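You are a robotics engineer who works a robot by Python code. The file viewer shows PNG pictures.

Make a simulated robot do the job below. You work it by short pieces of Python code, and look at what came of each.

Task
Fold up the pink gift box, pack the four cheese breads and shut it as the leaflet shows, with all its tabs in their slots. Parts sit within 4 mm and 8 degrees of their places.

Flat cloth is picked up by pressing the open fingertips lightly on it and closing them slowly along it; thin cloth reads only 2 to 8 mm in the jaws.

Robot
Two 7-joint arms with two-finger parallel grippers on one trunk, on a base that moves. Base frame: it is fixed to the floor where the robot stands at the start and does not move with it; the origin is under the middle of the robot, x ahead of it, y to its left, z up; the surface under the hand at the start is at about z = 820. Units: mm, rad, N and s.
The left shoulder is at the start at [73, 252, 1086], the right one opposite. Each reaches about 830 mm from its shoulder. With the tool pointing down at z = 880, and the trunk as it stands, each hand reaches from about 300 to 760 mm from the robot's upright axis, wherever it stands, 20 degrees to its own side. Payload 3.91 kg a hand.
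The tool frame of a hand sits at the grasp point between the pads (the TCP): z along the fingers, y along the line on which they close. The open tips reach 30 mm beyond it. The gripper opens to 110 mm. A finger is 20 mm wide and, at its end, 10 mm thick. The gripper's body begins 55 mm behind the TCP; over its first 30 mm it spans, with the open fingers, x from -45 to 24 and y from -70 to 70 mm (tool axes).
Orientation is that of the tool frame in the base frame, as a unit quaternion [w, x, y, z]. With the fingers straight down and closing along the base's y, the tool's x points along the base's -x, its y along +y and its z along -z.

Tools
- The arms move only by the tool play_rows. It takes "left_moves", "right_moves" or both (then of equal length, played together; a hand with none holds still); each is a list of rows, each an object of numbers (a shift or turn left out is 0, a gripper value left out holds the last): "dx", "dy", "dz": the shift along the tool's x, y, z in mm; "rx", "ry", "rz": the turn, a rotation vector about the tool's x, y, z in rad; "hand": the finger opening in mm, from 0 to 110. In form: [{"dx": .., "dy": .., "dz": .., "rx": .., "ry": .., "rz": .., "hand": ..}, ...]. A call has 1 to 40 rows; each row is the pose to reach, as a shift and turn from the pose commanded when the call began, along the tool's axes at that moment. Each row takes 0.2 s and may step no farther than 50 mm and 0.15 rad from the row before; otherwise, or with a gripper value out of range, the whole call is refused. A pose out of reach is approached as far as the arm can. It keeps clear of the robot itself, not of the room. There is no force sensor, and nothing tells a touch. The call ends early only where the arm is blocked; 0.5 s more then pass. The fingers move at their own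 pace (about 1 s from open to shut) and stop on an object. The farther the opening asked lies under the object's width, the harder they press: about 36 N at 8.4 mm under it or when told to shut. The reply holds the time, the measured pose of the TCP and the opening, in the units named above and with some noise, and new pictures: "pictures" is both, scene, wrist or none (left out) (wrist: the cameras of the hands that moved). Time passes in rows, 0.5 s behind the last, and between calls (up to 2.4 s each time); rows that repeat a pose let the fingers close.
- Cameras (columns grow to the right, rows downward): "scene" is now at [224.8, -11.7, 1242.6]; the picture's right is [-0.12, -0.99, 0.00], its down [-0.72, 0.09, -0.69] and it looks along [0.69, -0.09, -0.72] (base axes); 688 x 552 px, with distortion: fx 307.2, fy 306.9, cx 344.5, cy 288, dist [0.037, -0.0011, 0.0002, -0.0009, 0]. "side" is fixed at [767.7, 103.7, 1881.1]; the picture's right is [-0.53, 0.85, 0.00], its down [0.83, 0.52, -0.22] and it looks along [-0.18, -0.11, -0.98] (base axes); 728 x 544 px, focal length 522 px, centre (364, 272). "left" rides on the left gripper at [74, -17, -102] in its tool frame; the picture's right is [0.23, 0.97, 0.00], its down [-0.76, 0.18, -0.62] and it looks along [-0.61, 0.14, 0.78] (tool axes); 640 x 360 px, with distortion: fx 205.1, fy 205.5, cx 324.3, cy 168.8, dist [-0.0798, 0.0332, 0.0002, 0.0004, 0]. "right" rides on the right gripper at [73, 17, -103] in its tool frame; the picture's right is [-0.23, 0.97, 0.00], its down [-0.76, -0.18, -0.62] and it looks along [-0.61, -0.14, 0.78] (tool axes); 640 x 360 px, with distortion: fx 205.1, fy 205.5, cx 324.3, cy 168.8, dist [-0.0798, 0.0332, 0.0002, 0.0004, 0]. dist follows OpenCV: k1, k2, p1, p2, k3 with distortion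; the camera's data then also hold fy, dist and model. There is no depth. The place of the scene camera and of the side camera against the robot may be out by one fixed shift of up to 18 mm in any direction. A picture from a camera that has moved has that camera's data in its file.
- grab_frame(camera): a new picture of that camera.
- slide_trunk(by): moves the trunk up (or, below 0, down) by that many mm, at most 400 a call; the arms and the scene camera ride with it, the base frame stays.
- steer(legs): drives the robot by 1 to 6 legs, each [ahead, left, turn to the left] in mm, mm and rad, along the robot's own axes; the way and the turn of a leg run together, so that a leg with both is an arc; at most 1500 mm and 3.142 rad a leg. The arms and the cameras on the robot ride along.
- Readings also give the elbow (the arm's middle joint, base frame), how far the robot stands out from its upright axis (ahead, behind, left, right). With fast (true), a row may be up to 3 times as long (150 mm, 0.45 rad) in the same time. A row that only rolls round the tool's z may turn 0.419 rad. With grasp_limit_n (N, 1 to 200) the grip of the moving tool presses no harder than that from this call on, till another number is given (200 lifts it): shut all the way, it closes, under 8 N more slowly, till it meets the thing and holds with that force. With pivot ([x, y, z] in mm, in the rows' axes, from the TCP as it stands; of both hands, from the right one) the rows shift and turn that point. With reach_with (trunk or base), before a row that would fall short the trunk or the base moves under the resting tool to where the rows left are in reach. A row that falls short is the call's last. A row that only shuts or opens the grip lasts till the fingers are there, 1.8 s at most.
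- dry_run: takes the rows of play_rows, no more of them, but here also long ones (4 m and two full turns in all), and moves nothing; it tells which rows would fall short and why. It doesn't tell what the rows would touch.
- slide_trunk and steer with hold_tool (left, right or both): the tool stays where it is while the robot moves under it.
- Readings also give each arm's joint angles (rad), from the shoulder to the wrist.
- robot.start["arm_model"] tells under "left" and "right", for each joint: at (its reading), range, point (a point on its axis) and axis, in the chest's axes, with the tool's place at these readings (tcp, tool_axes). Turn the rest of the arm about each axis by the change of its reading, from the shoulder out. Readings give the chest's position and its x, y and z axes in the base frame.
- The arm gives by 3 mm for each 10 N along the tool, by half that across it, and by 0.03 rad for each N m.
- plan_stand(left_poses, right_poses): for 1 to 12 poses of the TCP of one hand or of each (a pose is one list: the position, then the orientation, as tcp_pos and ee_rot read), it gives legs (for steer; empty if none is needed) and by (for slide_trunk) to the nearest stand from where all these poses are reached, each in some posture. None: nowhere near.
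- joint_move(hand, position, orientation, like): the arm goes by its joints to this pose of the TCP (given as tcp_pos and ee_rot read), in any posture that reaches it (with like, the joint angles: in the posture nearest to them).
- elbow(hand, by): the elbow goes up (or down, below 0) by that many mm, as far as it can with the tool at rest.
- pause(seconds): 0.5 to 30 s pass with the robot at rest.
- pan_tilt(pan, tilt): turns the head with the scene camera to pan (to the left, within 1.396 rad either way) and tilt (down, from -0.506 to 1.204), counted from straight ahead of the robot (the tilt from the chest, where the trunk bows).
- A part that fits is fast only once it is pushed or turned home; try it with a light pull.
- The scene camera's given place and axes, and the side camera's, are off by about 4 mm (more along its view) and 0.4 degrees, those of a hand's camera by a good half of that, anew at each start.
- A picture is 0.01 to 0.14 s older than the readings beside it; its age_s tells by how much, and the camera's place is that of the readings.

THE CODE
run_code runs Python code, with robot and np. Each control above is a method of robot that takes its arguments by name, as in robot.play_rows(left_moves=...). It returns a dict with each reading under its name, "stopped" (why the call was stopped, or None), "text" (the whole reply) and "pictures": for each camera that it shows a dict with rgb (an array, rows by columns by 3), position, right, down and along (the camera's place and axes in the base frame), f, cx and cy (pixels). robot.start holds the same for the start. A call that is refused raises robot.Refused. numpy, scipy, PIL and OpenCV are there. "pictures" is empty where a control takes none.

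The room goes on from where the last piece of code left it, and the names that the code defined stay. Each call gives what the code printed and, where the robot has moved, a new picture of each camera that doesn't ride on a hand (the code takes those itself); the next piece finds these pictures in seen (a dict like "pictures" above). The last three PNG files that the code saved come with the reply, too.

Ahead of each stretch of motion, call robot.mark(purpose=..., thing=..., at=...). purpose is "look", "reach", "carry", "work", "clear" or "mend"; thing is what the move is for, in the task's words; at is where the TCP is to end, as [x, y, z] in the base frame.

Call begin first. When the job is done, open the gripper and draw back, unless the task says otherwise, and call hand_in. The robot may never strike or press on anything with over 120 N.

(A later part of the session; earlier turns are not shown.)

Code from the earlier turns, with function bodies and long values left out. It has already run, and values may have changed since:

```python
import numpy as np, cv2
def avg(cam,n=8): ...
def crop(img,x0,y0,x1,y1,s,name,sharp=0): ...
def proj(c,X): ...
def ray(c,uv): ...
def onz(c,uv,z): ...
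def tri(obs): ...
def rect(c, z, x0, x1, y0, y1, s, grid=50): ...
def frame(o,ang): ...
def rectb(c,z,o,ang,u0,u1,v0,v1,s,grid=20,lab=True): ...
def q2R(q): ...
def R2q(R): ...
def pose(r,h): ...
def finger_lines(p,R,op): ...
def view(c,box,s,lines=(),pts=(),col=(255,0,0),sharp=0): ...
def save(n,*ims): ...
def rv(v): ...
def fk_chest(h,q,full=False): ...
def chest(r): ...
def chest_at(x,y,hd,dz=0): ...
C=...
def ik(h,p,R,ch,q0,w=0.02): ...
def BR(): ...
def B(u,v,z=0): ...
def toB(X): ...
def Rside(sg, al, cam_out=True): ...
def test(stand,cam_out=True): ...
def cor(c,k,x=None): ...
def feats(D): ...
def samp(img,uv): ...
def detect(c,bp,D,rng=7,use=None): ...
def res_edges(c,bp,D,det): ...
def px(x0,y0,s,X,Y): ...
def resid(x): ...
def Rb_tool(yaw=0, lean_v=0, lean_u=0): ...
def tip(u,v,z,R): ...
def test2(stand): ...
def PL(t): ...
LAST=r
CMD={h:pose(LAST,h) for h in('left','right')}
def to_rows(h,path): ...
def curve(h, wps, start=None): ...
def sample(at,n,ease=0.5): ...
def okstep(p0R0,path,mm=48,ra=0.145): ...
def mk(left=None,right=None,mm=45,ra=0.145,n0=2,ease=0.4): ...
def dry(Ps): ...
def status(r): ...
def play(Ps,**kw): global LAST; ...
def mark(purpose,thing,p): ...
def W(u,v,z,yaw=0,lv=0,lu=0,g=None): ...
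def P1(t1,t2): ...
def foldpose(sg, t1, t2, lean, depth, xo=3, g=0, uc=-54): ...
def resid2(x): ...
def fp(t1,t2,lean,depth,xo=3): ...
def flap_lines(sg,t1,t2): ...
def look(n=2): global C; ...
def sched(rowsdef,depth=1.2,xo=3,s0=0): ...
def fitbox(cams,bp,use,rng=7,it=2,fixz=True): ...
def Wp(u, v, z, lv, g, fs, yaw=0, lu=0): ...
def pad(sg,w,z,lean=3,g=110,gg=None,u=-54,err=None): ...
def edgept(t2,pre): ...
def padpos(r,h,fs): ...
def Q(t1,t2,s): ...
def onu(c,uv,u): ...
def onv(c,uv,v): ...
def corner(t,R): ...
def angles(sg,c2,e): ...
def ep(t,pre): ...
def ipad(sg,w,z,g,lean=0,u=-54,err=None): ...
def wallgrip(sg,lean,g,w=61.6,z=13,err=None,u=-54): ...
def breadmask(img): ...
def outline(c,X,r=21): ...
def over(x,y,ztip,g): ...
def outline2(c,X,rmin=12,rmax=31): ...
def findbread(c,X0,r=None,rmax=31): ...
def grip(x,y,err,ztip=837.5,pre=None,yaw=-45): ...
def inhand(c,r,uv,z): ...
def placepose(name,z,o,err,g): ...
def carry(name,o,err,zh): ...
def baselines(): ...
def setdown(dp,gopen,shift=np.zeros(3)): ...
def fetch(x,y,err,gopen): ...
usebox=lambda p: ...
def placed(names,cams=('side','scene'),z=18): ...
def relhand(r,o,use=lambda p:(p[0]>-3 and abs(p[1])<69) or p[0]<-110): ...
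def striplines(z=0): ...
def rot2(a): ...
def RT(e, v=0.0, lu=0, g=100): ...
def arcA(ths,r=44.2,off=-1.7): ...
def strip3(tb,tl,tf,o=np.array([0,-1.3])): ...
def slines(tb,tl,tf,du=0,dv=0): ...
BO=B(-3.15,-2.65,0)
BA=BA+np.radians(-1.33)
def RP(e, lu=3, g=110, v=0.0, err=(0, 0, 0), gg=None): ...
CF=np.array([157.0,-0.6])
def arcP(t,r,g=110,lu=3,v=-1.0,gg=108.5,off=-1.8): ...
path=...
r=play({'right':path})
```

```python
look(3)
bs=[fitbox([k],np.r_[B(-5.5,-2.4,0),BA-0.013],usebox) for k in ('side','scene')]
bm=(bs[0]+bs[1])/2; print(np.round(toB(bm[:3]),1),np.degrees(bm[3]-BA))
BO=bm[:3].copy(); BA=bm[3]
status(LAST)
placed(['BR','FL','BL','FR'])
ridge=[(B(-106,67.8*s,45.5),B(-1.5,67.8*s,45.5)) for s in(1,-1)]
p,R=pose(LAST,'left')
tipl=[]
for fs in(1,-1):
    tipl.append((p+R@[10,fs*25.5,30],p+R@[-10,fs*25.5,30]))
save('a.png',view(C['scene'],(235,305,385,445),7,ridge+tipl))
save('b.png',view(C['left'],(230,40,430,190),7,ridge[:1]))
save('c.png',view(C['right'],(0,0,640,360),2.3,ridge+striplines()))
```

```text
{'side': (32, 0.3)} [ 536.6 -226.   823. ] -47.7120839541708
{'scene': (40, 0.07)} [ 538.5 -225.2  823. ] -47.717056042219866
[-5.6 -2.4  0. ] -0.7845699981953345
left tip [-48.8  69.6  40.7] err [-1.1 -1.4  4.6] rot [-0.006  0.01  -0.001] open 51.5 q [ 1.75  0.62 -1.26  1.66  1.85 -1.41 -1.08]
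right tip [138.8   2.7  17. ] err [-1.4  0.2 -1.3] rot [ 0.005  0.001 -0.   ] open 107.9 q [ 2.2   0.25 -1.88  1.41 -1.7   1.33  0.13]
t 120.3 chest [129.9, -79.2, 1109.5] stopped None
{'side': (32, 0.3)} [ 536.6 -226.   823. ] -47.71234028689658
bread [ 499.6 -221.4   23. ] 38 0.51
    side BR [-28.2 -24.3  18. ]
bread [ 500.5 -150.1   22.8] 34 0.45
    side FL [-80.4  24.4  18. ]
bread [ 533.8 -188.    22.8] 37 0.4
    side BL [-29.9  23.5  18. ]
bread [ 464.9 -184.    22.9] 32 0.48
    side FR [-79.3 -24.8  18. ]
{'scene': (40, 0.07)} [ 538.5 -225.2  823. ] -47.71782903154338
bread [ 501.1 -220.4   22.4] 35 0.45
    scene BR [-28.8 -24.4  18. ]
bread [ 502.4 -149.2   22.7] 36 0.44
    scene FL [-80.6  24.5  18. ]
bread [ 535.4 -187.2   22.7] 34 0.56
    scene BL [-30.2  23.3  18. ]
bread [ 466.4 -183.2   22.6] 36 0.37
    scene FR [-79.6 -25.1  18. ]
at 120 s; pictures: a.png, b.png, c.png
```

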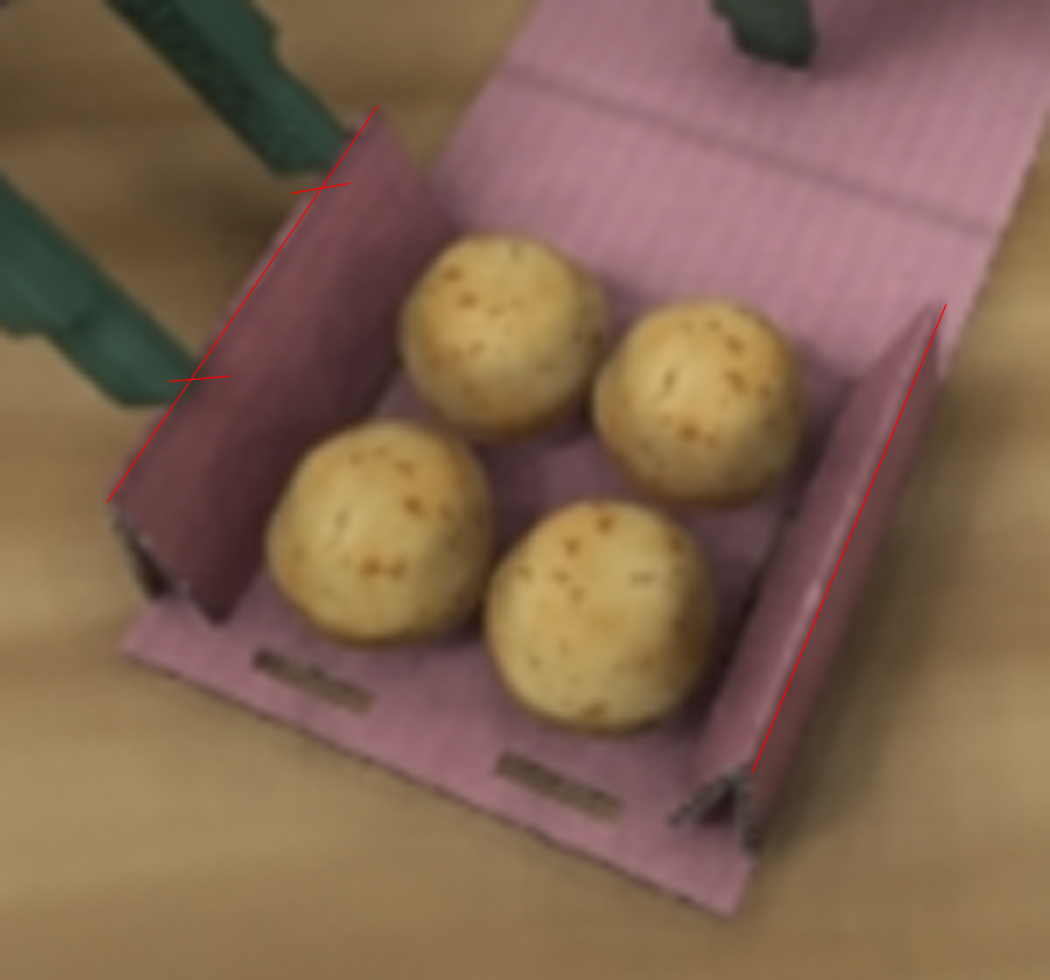

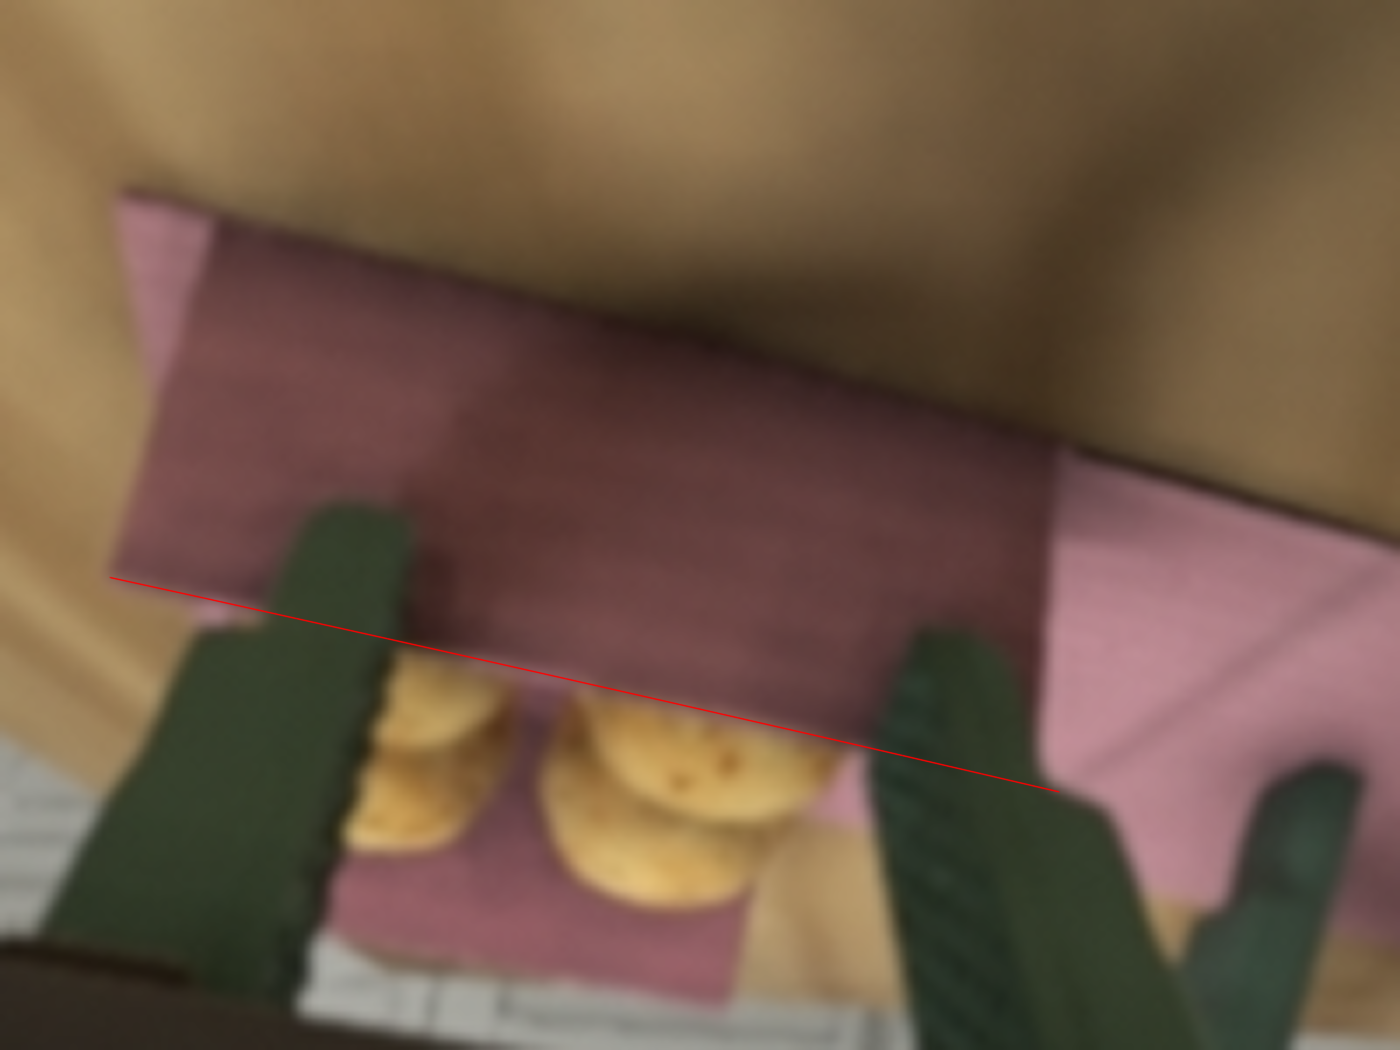

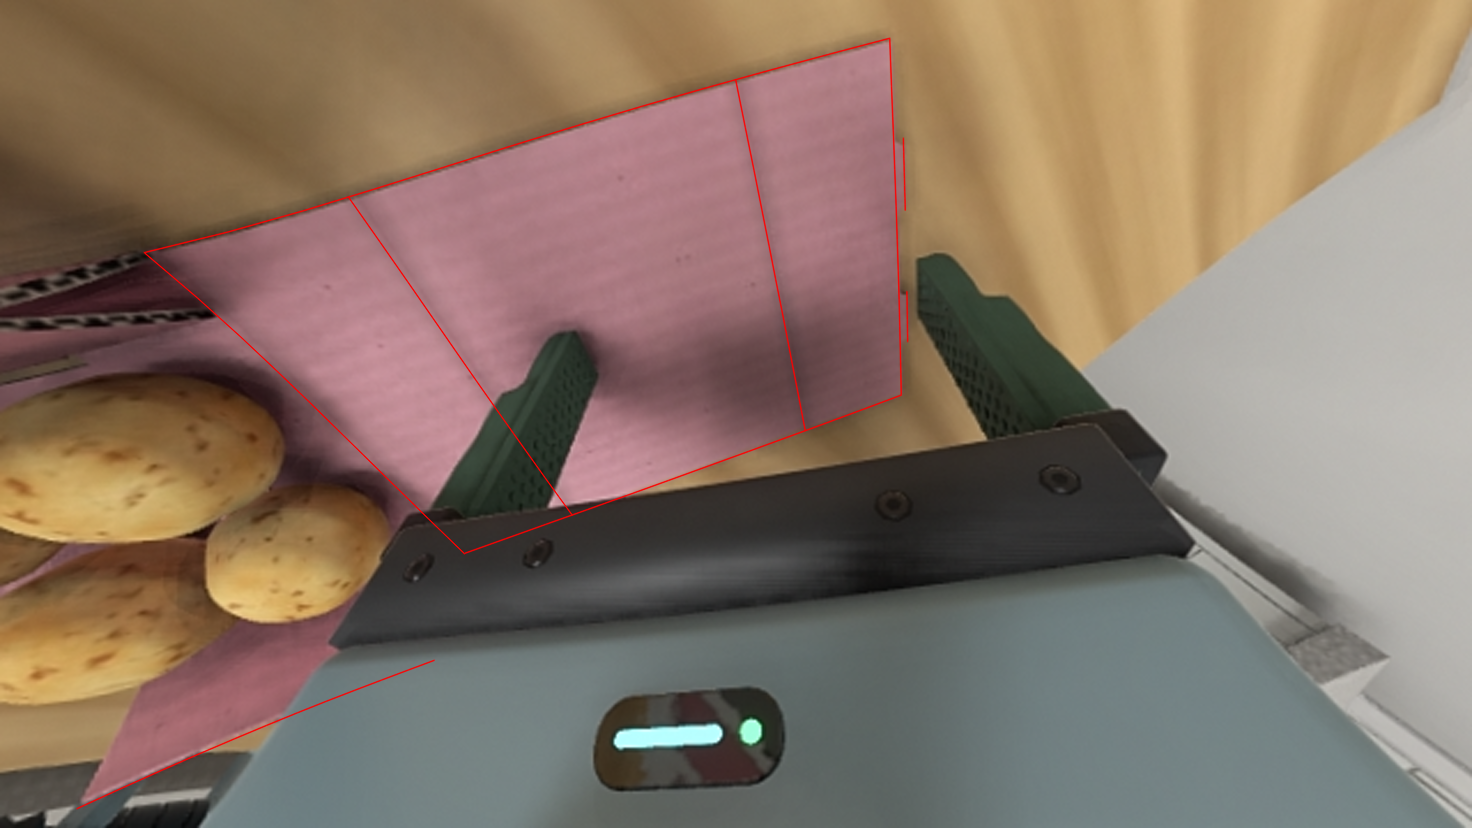

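```python
pL,RL=CMD['left']; t0=toB(pL+RL@[0,0,30]); print(np.round(t0,1))
pl=[W(t0[0],t0[1],43.5,-90,35,0,51),W(t0[0]-1,t0[1]-0.5,48,-90,35,0,51),W(-53,66.8,49.5,-90,35,0,51),W(-53.5,66.2,46,-90,35,0,51),W(-53.5,65.6,41,-90,35,0,51),W(-53.5,65.2,38.3,-90,35,0,51),W(-53.5,65.2,38.3,-90,35,0,51)]
pr=[RP(e,lu,110,v=v,gg=108.5) for e,lu,v in [((197,29),-11,2),((205,22),-5,1),((210,12),0,0),((210,4),2.6,-0.5),((209,-1.2),3,-0.5),((206.5,-2.2),2.8,-0.5),((204.5,-2.4),2.5,-0.5)]]
print(okstep(CMD['right'],pr),[np.round(toB(p+R@[0,-54,30]),1).tolist() for p,R,g in pr])
dry({'left':pl,'right':pr})
mark('mend','pink gift box front wall',pr[-1][0])
r=play({'left':pl,'right':pr}); print(np.round(padpos(r,'right',1),1),np.round(padpos(r,'right',-1),1))
look(2)
for k in ('side','scene'): bb=fitbox([k],np.r_[BO,BA],usebox); print(k,np.round(toB(bb[:3]),1),np.degrees(bb[3]-BA))
save('a.png',view(C['scene'],(235,305,385,445),6),view(C['right'],(330,60,470,200),5))
save('b.png',rectb(C['right'],823,BO,BA,140,230,-80,80,8,5))
```

```text
[-47.4  71.2  36. ]
True [[90.7, 2.0, 8.3], [97.2, 1.0, 12.6], [101.7, -0.0, 12.0], [101.9, -0.5, 8.9], [100.9, -0.5, 4.5], [98.4, -0.5, 3.1], [96.4, -0.5, 2.3]]
every row is in reach
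left tip [-54.4  63.8  45.6] err [-0.8 -1.3  7.2] rot [-0.005  0.001  0.   ] open 50.9 q [ 1.75  0.62 -1.25  1.69  1.85 -1.42 -1.09]
right tip [149.8  -0.9   0. ] err [-0.5 -0.4  0.1] rot [0.002 0.001 0.003] open 107.9 q [ 2.09  0.23 -1.76  1.09 -1.44  1.4  -0.21]
t 121.9 chest [130.0, -79.5, 1109.7] stopped None
[203.7  -0.7  -2.4] [95.9 -1.   2.4]
{'side': (37, 0.09)} [ 535.9 -226.9  823. ] -48.05731417439502
side [-0.1 -2.   0. ] -0.3427441761996844
{'scene': (44, 0.07)} [ 537.9 -226.   823. ] -48.070754595751545
scene [0.6 0.  0. ] -0.35618459755621107
at 122 s; pictures: scene, side, a.png, b.png
```

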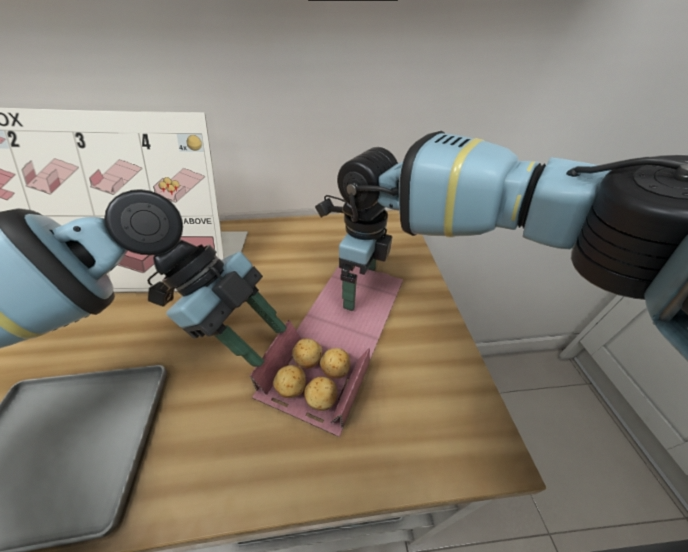

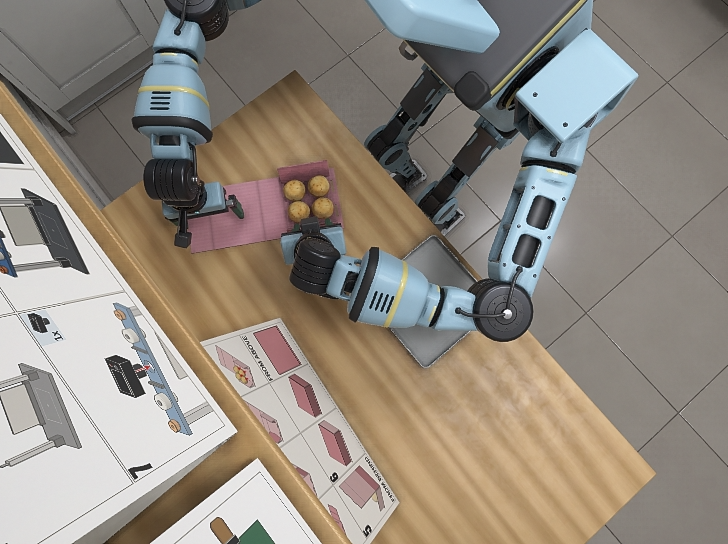

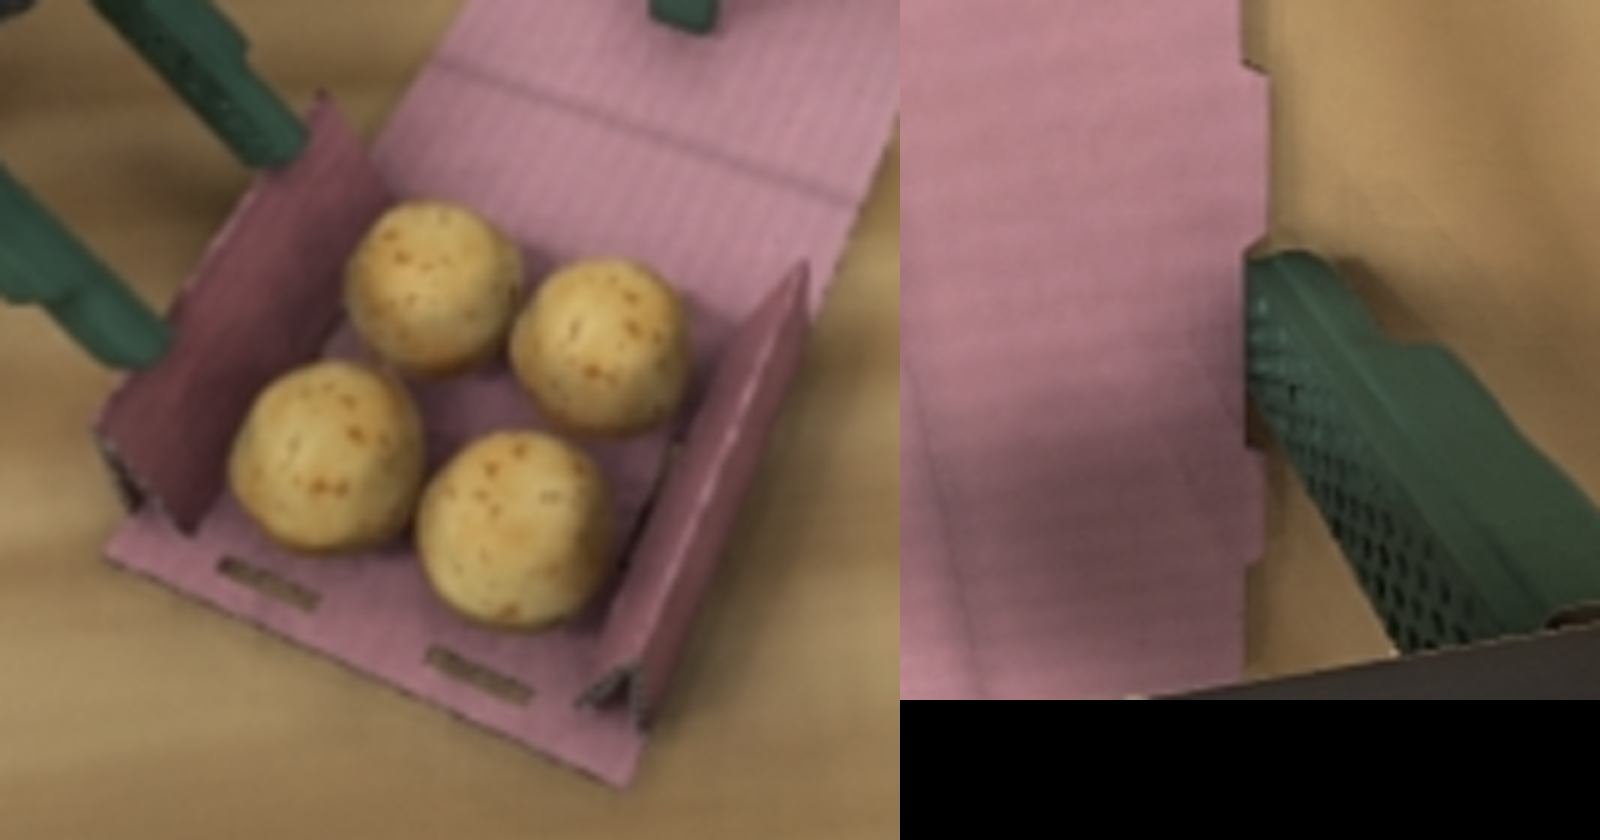

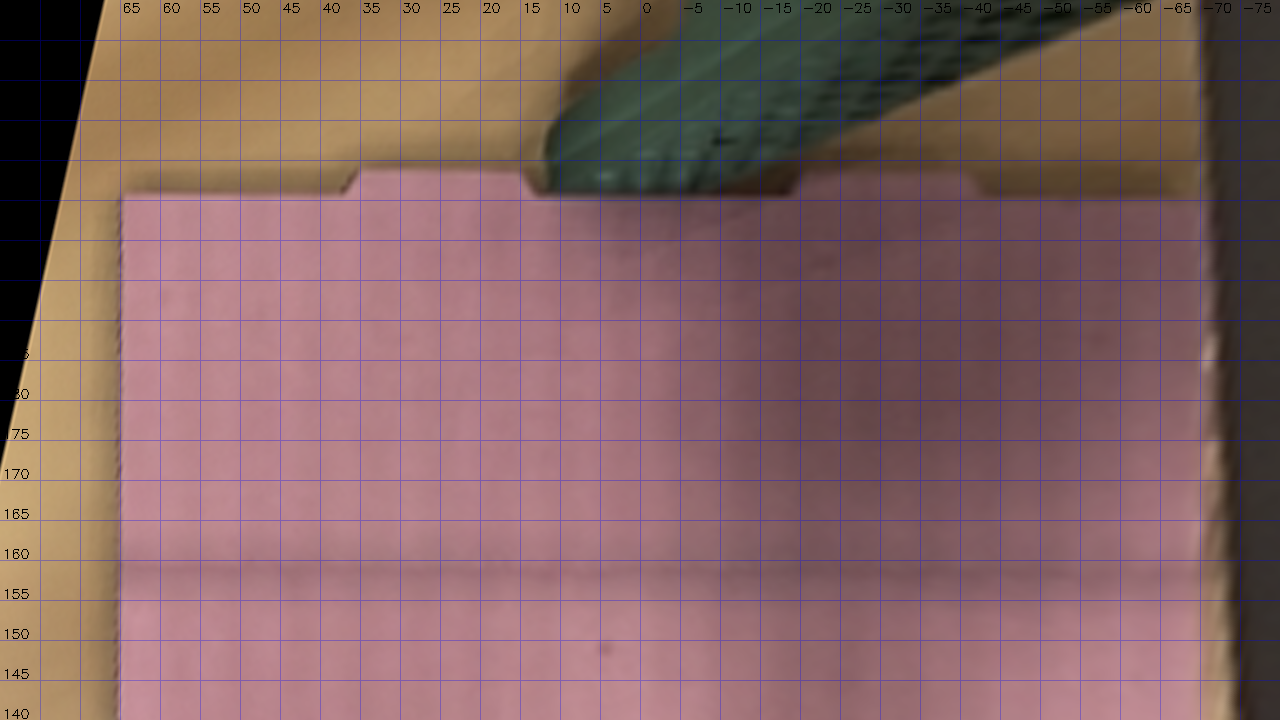

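```python
def lean_for(zp,zn): return np.degrees(np.arcsin((zn-zp)/108.5))
pts=[((204.0,-2.4),2.3,-2.3),((202.0,-2.4),1.9,-2.5),((201.0,-2.3),1.5,-2.5)]
for t,zn in [(2.5,0.3),(6,0.3),(10.5,0.4),(16,0.7),(22,1.5)]:
    e=CF+rot2(t)@[44.0,-1.8]; pts.append((tuple(e),lean_for(e[1],zn),-2.5))
print([(np.round(e,1).tolist(),round(l,1)) for e,l,v in pts])
path=[RP(e,lu,110,v=v,gg=108.5) for e,lu,v in pts]
mark('work','pink gift box front wall',RP((120,30))[0])
r=play({'right':path}); print(np.round(padpos(r,'right',1),1),np.round(padpos(r,'right',-1),1))
look(1)
save('a.png',view(C['right'],(200,0,500,230),4.5,slines(0,0,20,1.7,-2.6)))
save('c.png',view(C['left'],(320,60,640,260),4.6,slines(0,0,20,-1.5,-4)))
```

```text
[([204.0, -2.4], 2.3), ([202.0, -2.4], 1.9), ([201.0, -2.3], 1.5), ([201.0, -0.5], np.float64(0.4)), ([200.9, 2.2], np.float64(-1.0)), ([200.6, 5.6], np.float64(-2.8)), ([199.8, 9.8], np.float64(-4.8)), ([198.5, 14.2], np.float64(-6.7))]
left tip [-54.6  63.6  45.4] err [-0.9 -1.5  7. ] rot [-0.005  0.006 -0.004] open 51.3 q [ 1.75  0.62 -1.25  1.68  1.85 -1.42 -1.09]
right tip [147.2  -4.2   9.6] err [ 2.5 -1.6  1.7] rot [-0.001 -0.002 -0.006] open 107.8 q [ 2.14  0.27 -1.82  1.28 -1.57  1.36 -0.03]
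t 123.8 chest [130.3, -80.3, 1110.4] stopped None
[200.7  -4.5  16.1] [93.7 -3.8  3.2]
at 124 s; pictures: scene, side, a.png, c.png
```

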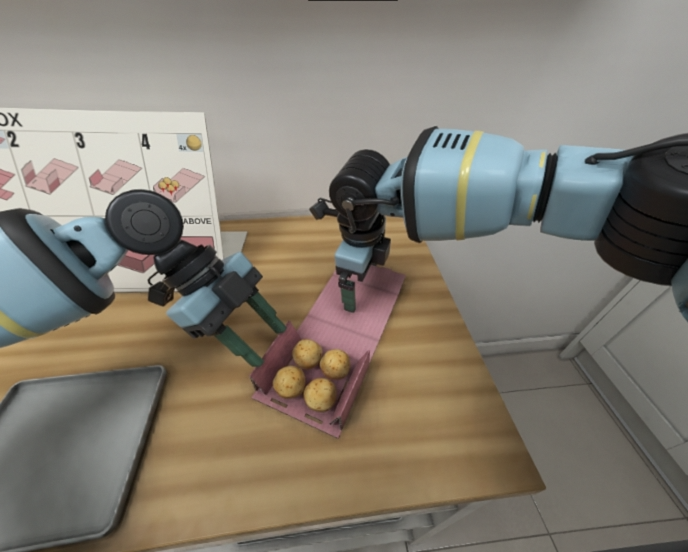

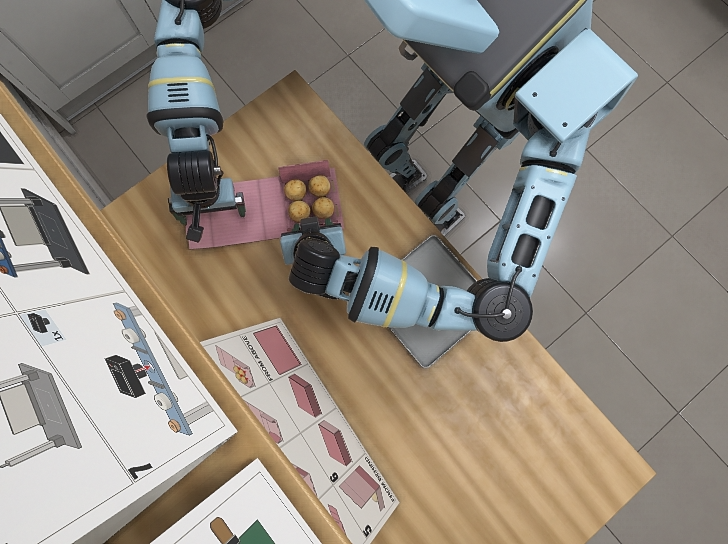

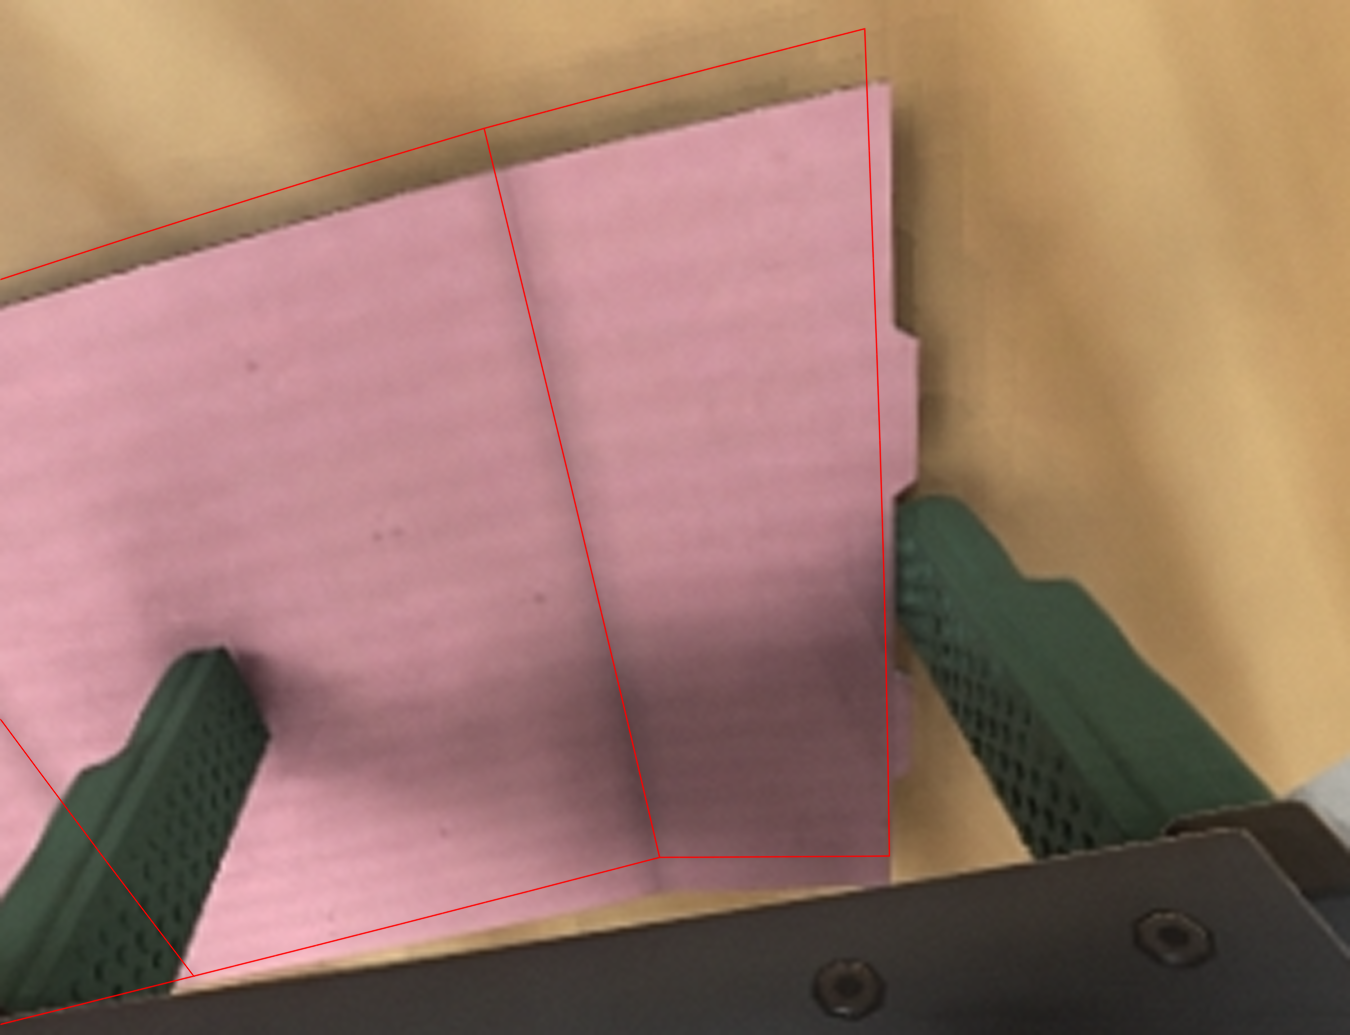

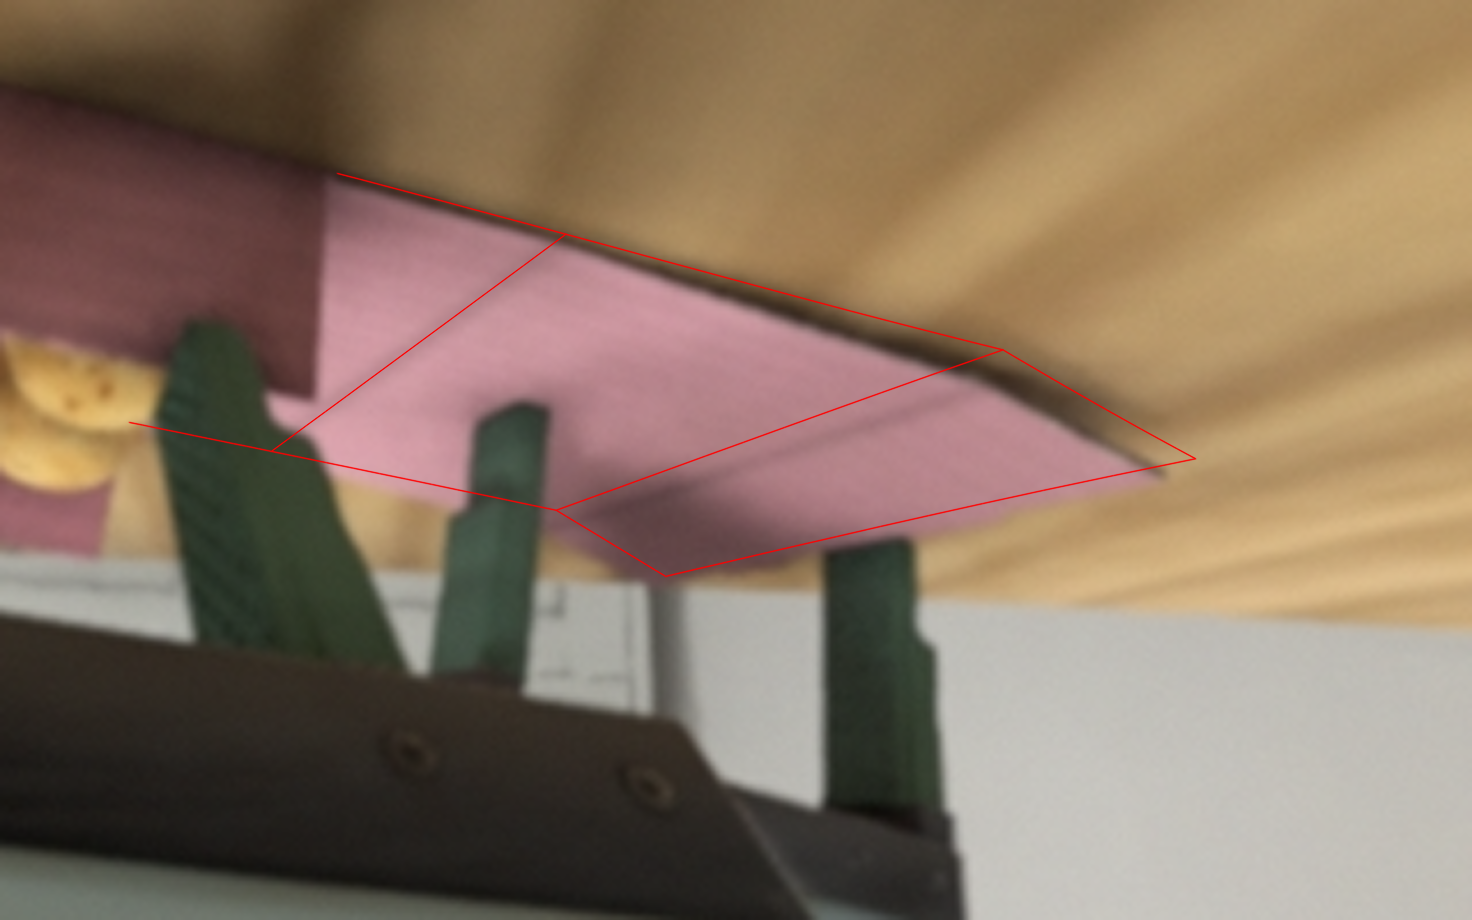

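```python
for k in ('side','scene'): bb=fitbox([k],np.r_[BO,BA],lambda p: usebox(p) and p[0]<150); print(k,np.round(toB(bb[:3]),1),np.degrees(bb[3]-BA))
c=C['right']
def triw(c,a,b,wd=135.2):
    # two picture points at the ends of one edge that runs along v
    da=BR().T@ray(c,a); db=BR().T@ray(c,b); o=toB(c['position'])
    def f(z):
        A=o+da*(z-o[2])/da[2]; Bq=o+db*(z-o[2])/db[2]; return A,Bq
    from scipy.optimize import brentq
    z=brentq(lambda z: np.linalg.norm(f(z)[0]-f(z)[1])-wd,-30,o[2]-20); return np.round(f(z)[0],1),np.round(f(z)[1],1)
print(triw(c,px(200,0,4.5,890,82),px(200,0,4.5,890,884)))
print(triw(c,px(200,0,4.5,507,170),px(200,0,4.5,660,888)))
```

```text
{'side': (27, 0.12)} [ 533.9 -226.7  823. ] -48.868389072437154
side [-1.6 -3.4  0. ] -1.1538190742418217
{'scene': (30, 0.19)} [ 536.3 -225.6  823. ] -48.72216451646667
scene [-0.9 -0.9  0. ] -1.0075945182713317
(array([204.5,  59.8,  18.1]), array([201.9, -75.4,  18.1]))
(array([159.8,  60.4,   3.7]), array([156.8, -74.7,   3.7]))
at 124 s; pictures: none, as the robot has not moved
```

```python
CF=np.array([156.3,-0.6])
path=[RP(CF+rot2(t)@[r_,-1.8],lu,110,v=-3.2,gg=108.3) for t,r_,lu in [(28,43.9,-6),(35,44,-4.5),(43,44,-2.5),(51,44,-0.5),(59,44,1.5),(67,43.8,3),(75,43.5,4)]]
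r=play({'right':path}); print(np.round(padpos(r,'right',1),1),np.round(padpos(r,'right',-1),1))
look(1)
save('a.png',view(C['right'],(200,0,500,230),4.5,slines(0,0,75,1.7,-7.8)))
save('c.png',view(C['left'],(320,60,640,260),4.6,slines(0,0,75,-1.5,-8)))
```

```text
left tip [-55.7  64.5  44.1] err [-1.9 -0.6  5.7] rot [-0.005  0.011 -0.003] open 51.3 q [ 1.75  0.62 -1.25  1.68  1.86 -1.43 -1.09]
right tip [114.4  -3.6  43.6] err [-1.1 -0.4 -1.2] rot [ 0.001 -0.006 -0.003] open 107.7 q [ 2.15  0.28 -1.73  1.27 -1.4   1.46 -0.08]
t 125.7 chest [131.0, -79.7, 1111.2] stopped None
[168.1  -3.8  40.1] [60.7 -3.4 47. ]
at 126 s; pictures: scene, side, a.png, c.png
```

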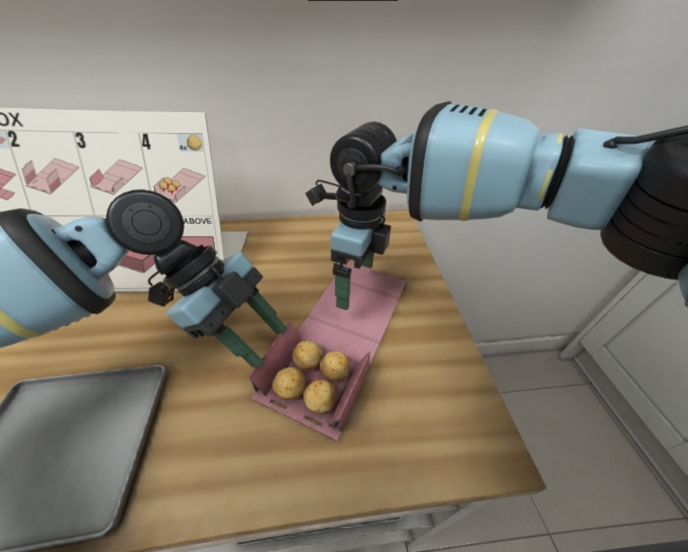

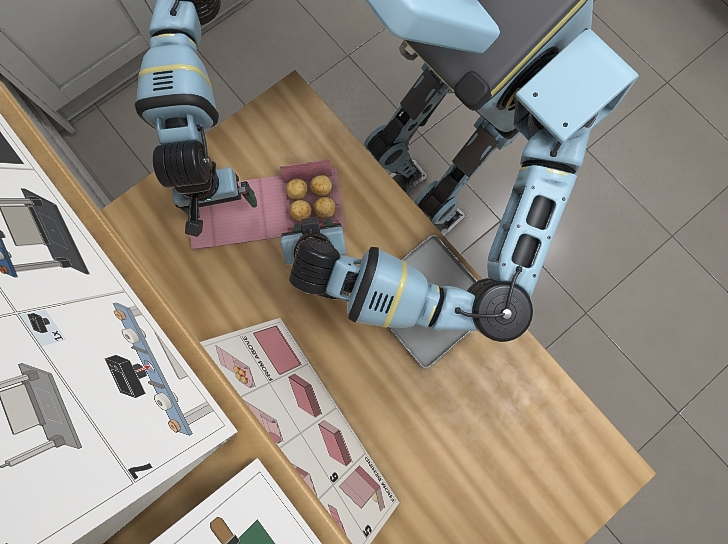

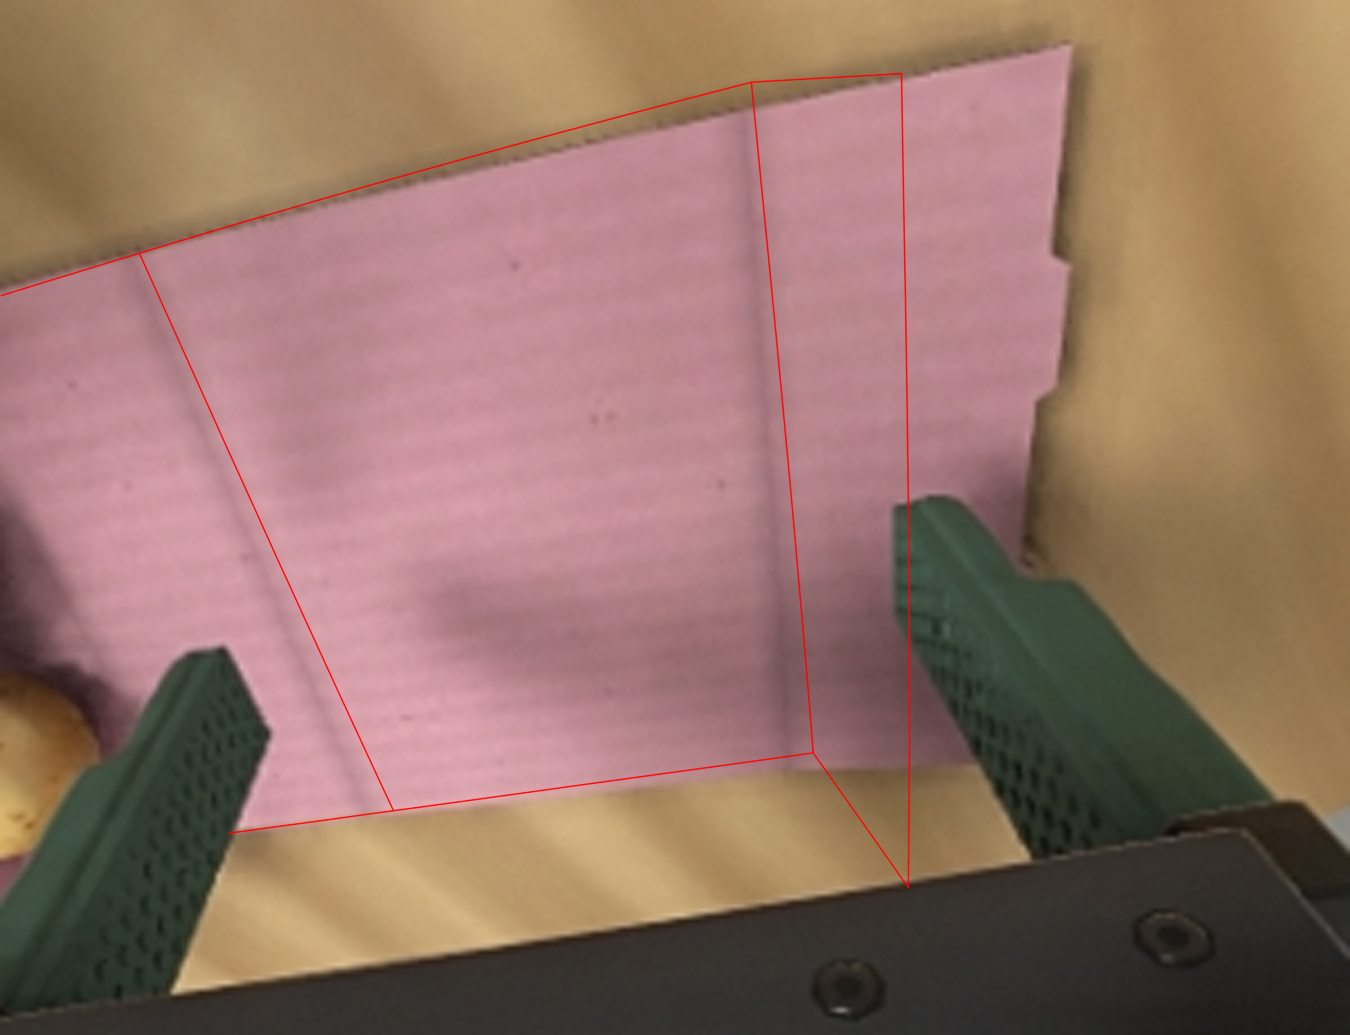

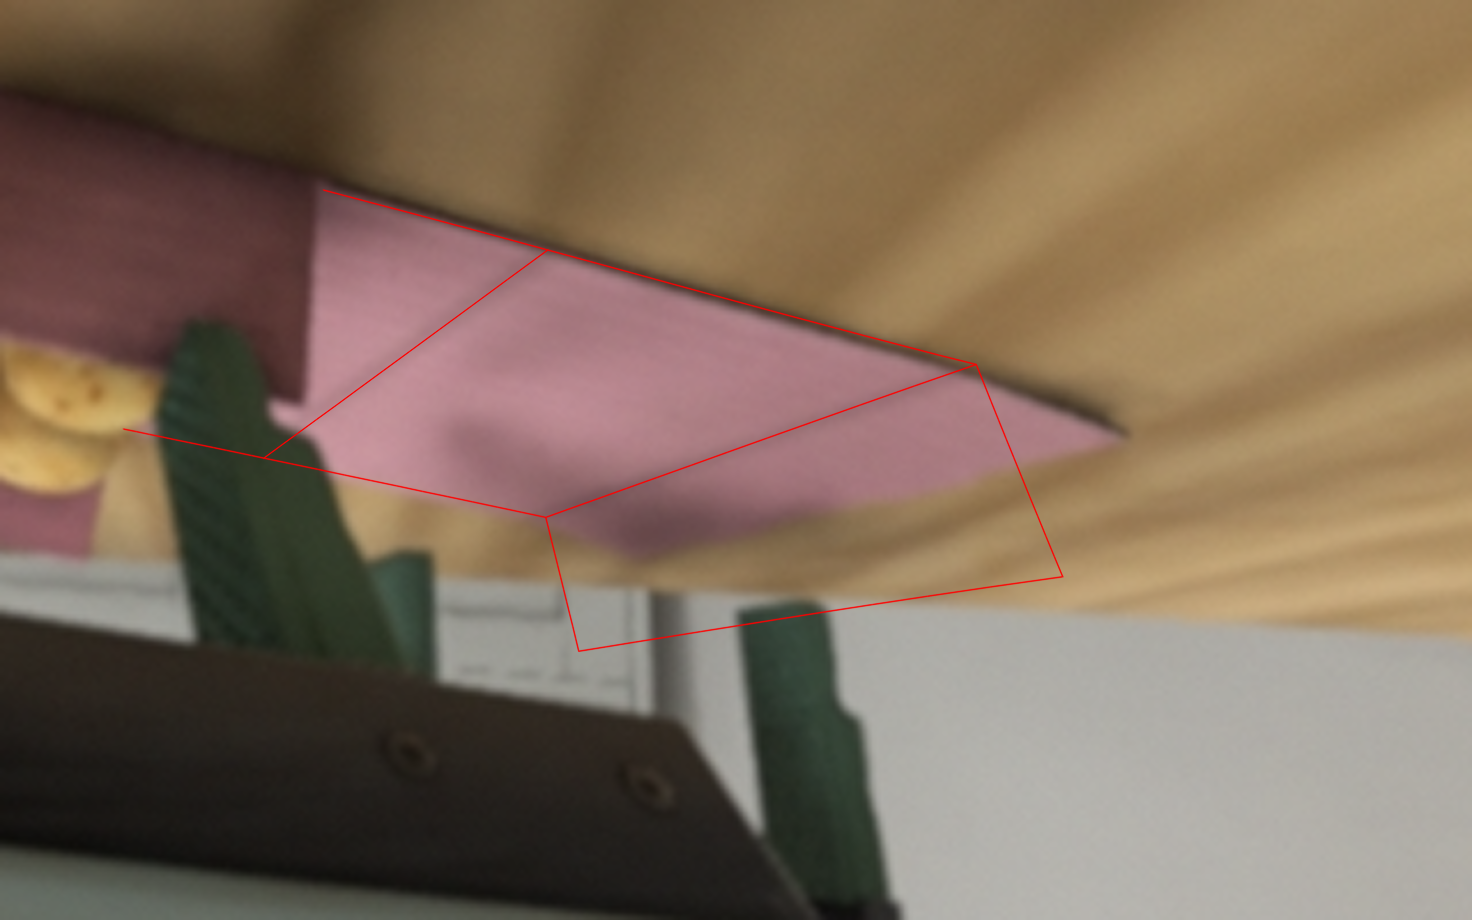

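```python
look(3)
ub=lambda p: usebox(p) and p[0]<150
bs=[fitbox([k],np.r_[B(-3.5,-3,0),BA-0.03],ub,it=3) for k in ('side','scene')]
bm=(bs[0]+bs[1])/2; print(np.round(toB(bm[:3]),1),np.degrees(bm[3]-BA))
BO=bm[:3].copy(); BA=bm[3]
status(LAST); print(np.round(padpos(LAST,'right',1),1))
c=C['right']
for n,uv in [('endL',(1072,44)),('creaseL',(746,107)),('creaseR',(787,770)),('tabL1',(1069,267)),('lidcrL',(133,256))]:
    print(n,np.round(toB(onz(c,px(200,0,4.5,*uv),823)),1),np.round(onv(c,px(200,0,4.5,*uv),67.6),1))
save('a.png',view(C['right'],(330,0,470,200),5,slines(0,0,0,1.5,0)),view(C['right'],(330,0,470,200),5,slines(0,0,8,1.5,0)))
save('c.png',view(C['left'],(480,110,600,200),6.5,slines(0,0,0,-1.5,-2)),view(C['left'],(480,110,600,200),6.5,slines(0,0,8,-1.5,-2)))
save('b.png',view(C['scene'],(235,305,385,445),5),view(C['scene'],(340,250,430,320),8,slines(0,0,0)))
```

```text
{'side': (26, 0.09)} [ 531.2 -225.4  823. ] -49.51886888388038
{'scene': (30, 0.05)} [ 533.3 -224.5  823. ] -49.6428584588634
[-4.  -3.4  0. ] -1.8662936731765511
left tip [-53.8  66.2  44.1] err [-1.8 -0.7  5.7] rot [-0.006  0.011 -0.003] open 51.3 q [ 1.75  0.62 -1.25  1.68  1.86 -1.43 -1.09]
right tip [118.4   3.7  43.6] err [-1.  -0.5 -1.2] rot [ 0.001 -0.006 -0.003] open 107.7 q [ 2.15  0.28 -1.73  1.27 -1.4   1.46 -0.08]
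t 125.7 chest [131.0, -79.7, 1111.2] stopped None
[172.1   5.2  40.1]
endL [207.4  64.9   0. ] [195.3  67.6  32.8]
creaseL [159.1  65.8   0. ] [157.   67.6  23.6]
creaseR [158.3 -70.6   0. ] [144.3  67.6 160.4]
tabL1 [210.8  33.5   0. ] [160.3  67.6 129.9]
lidcrL [51.9 65.2  0. ] [67.6 67.6 29.9]
at 126 s; pictures: a.png, c.png, b.png
```

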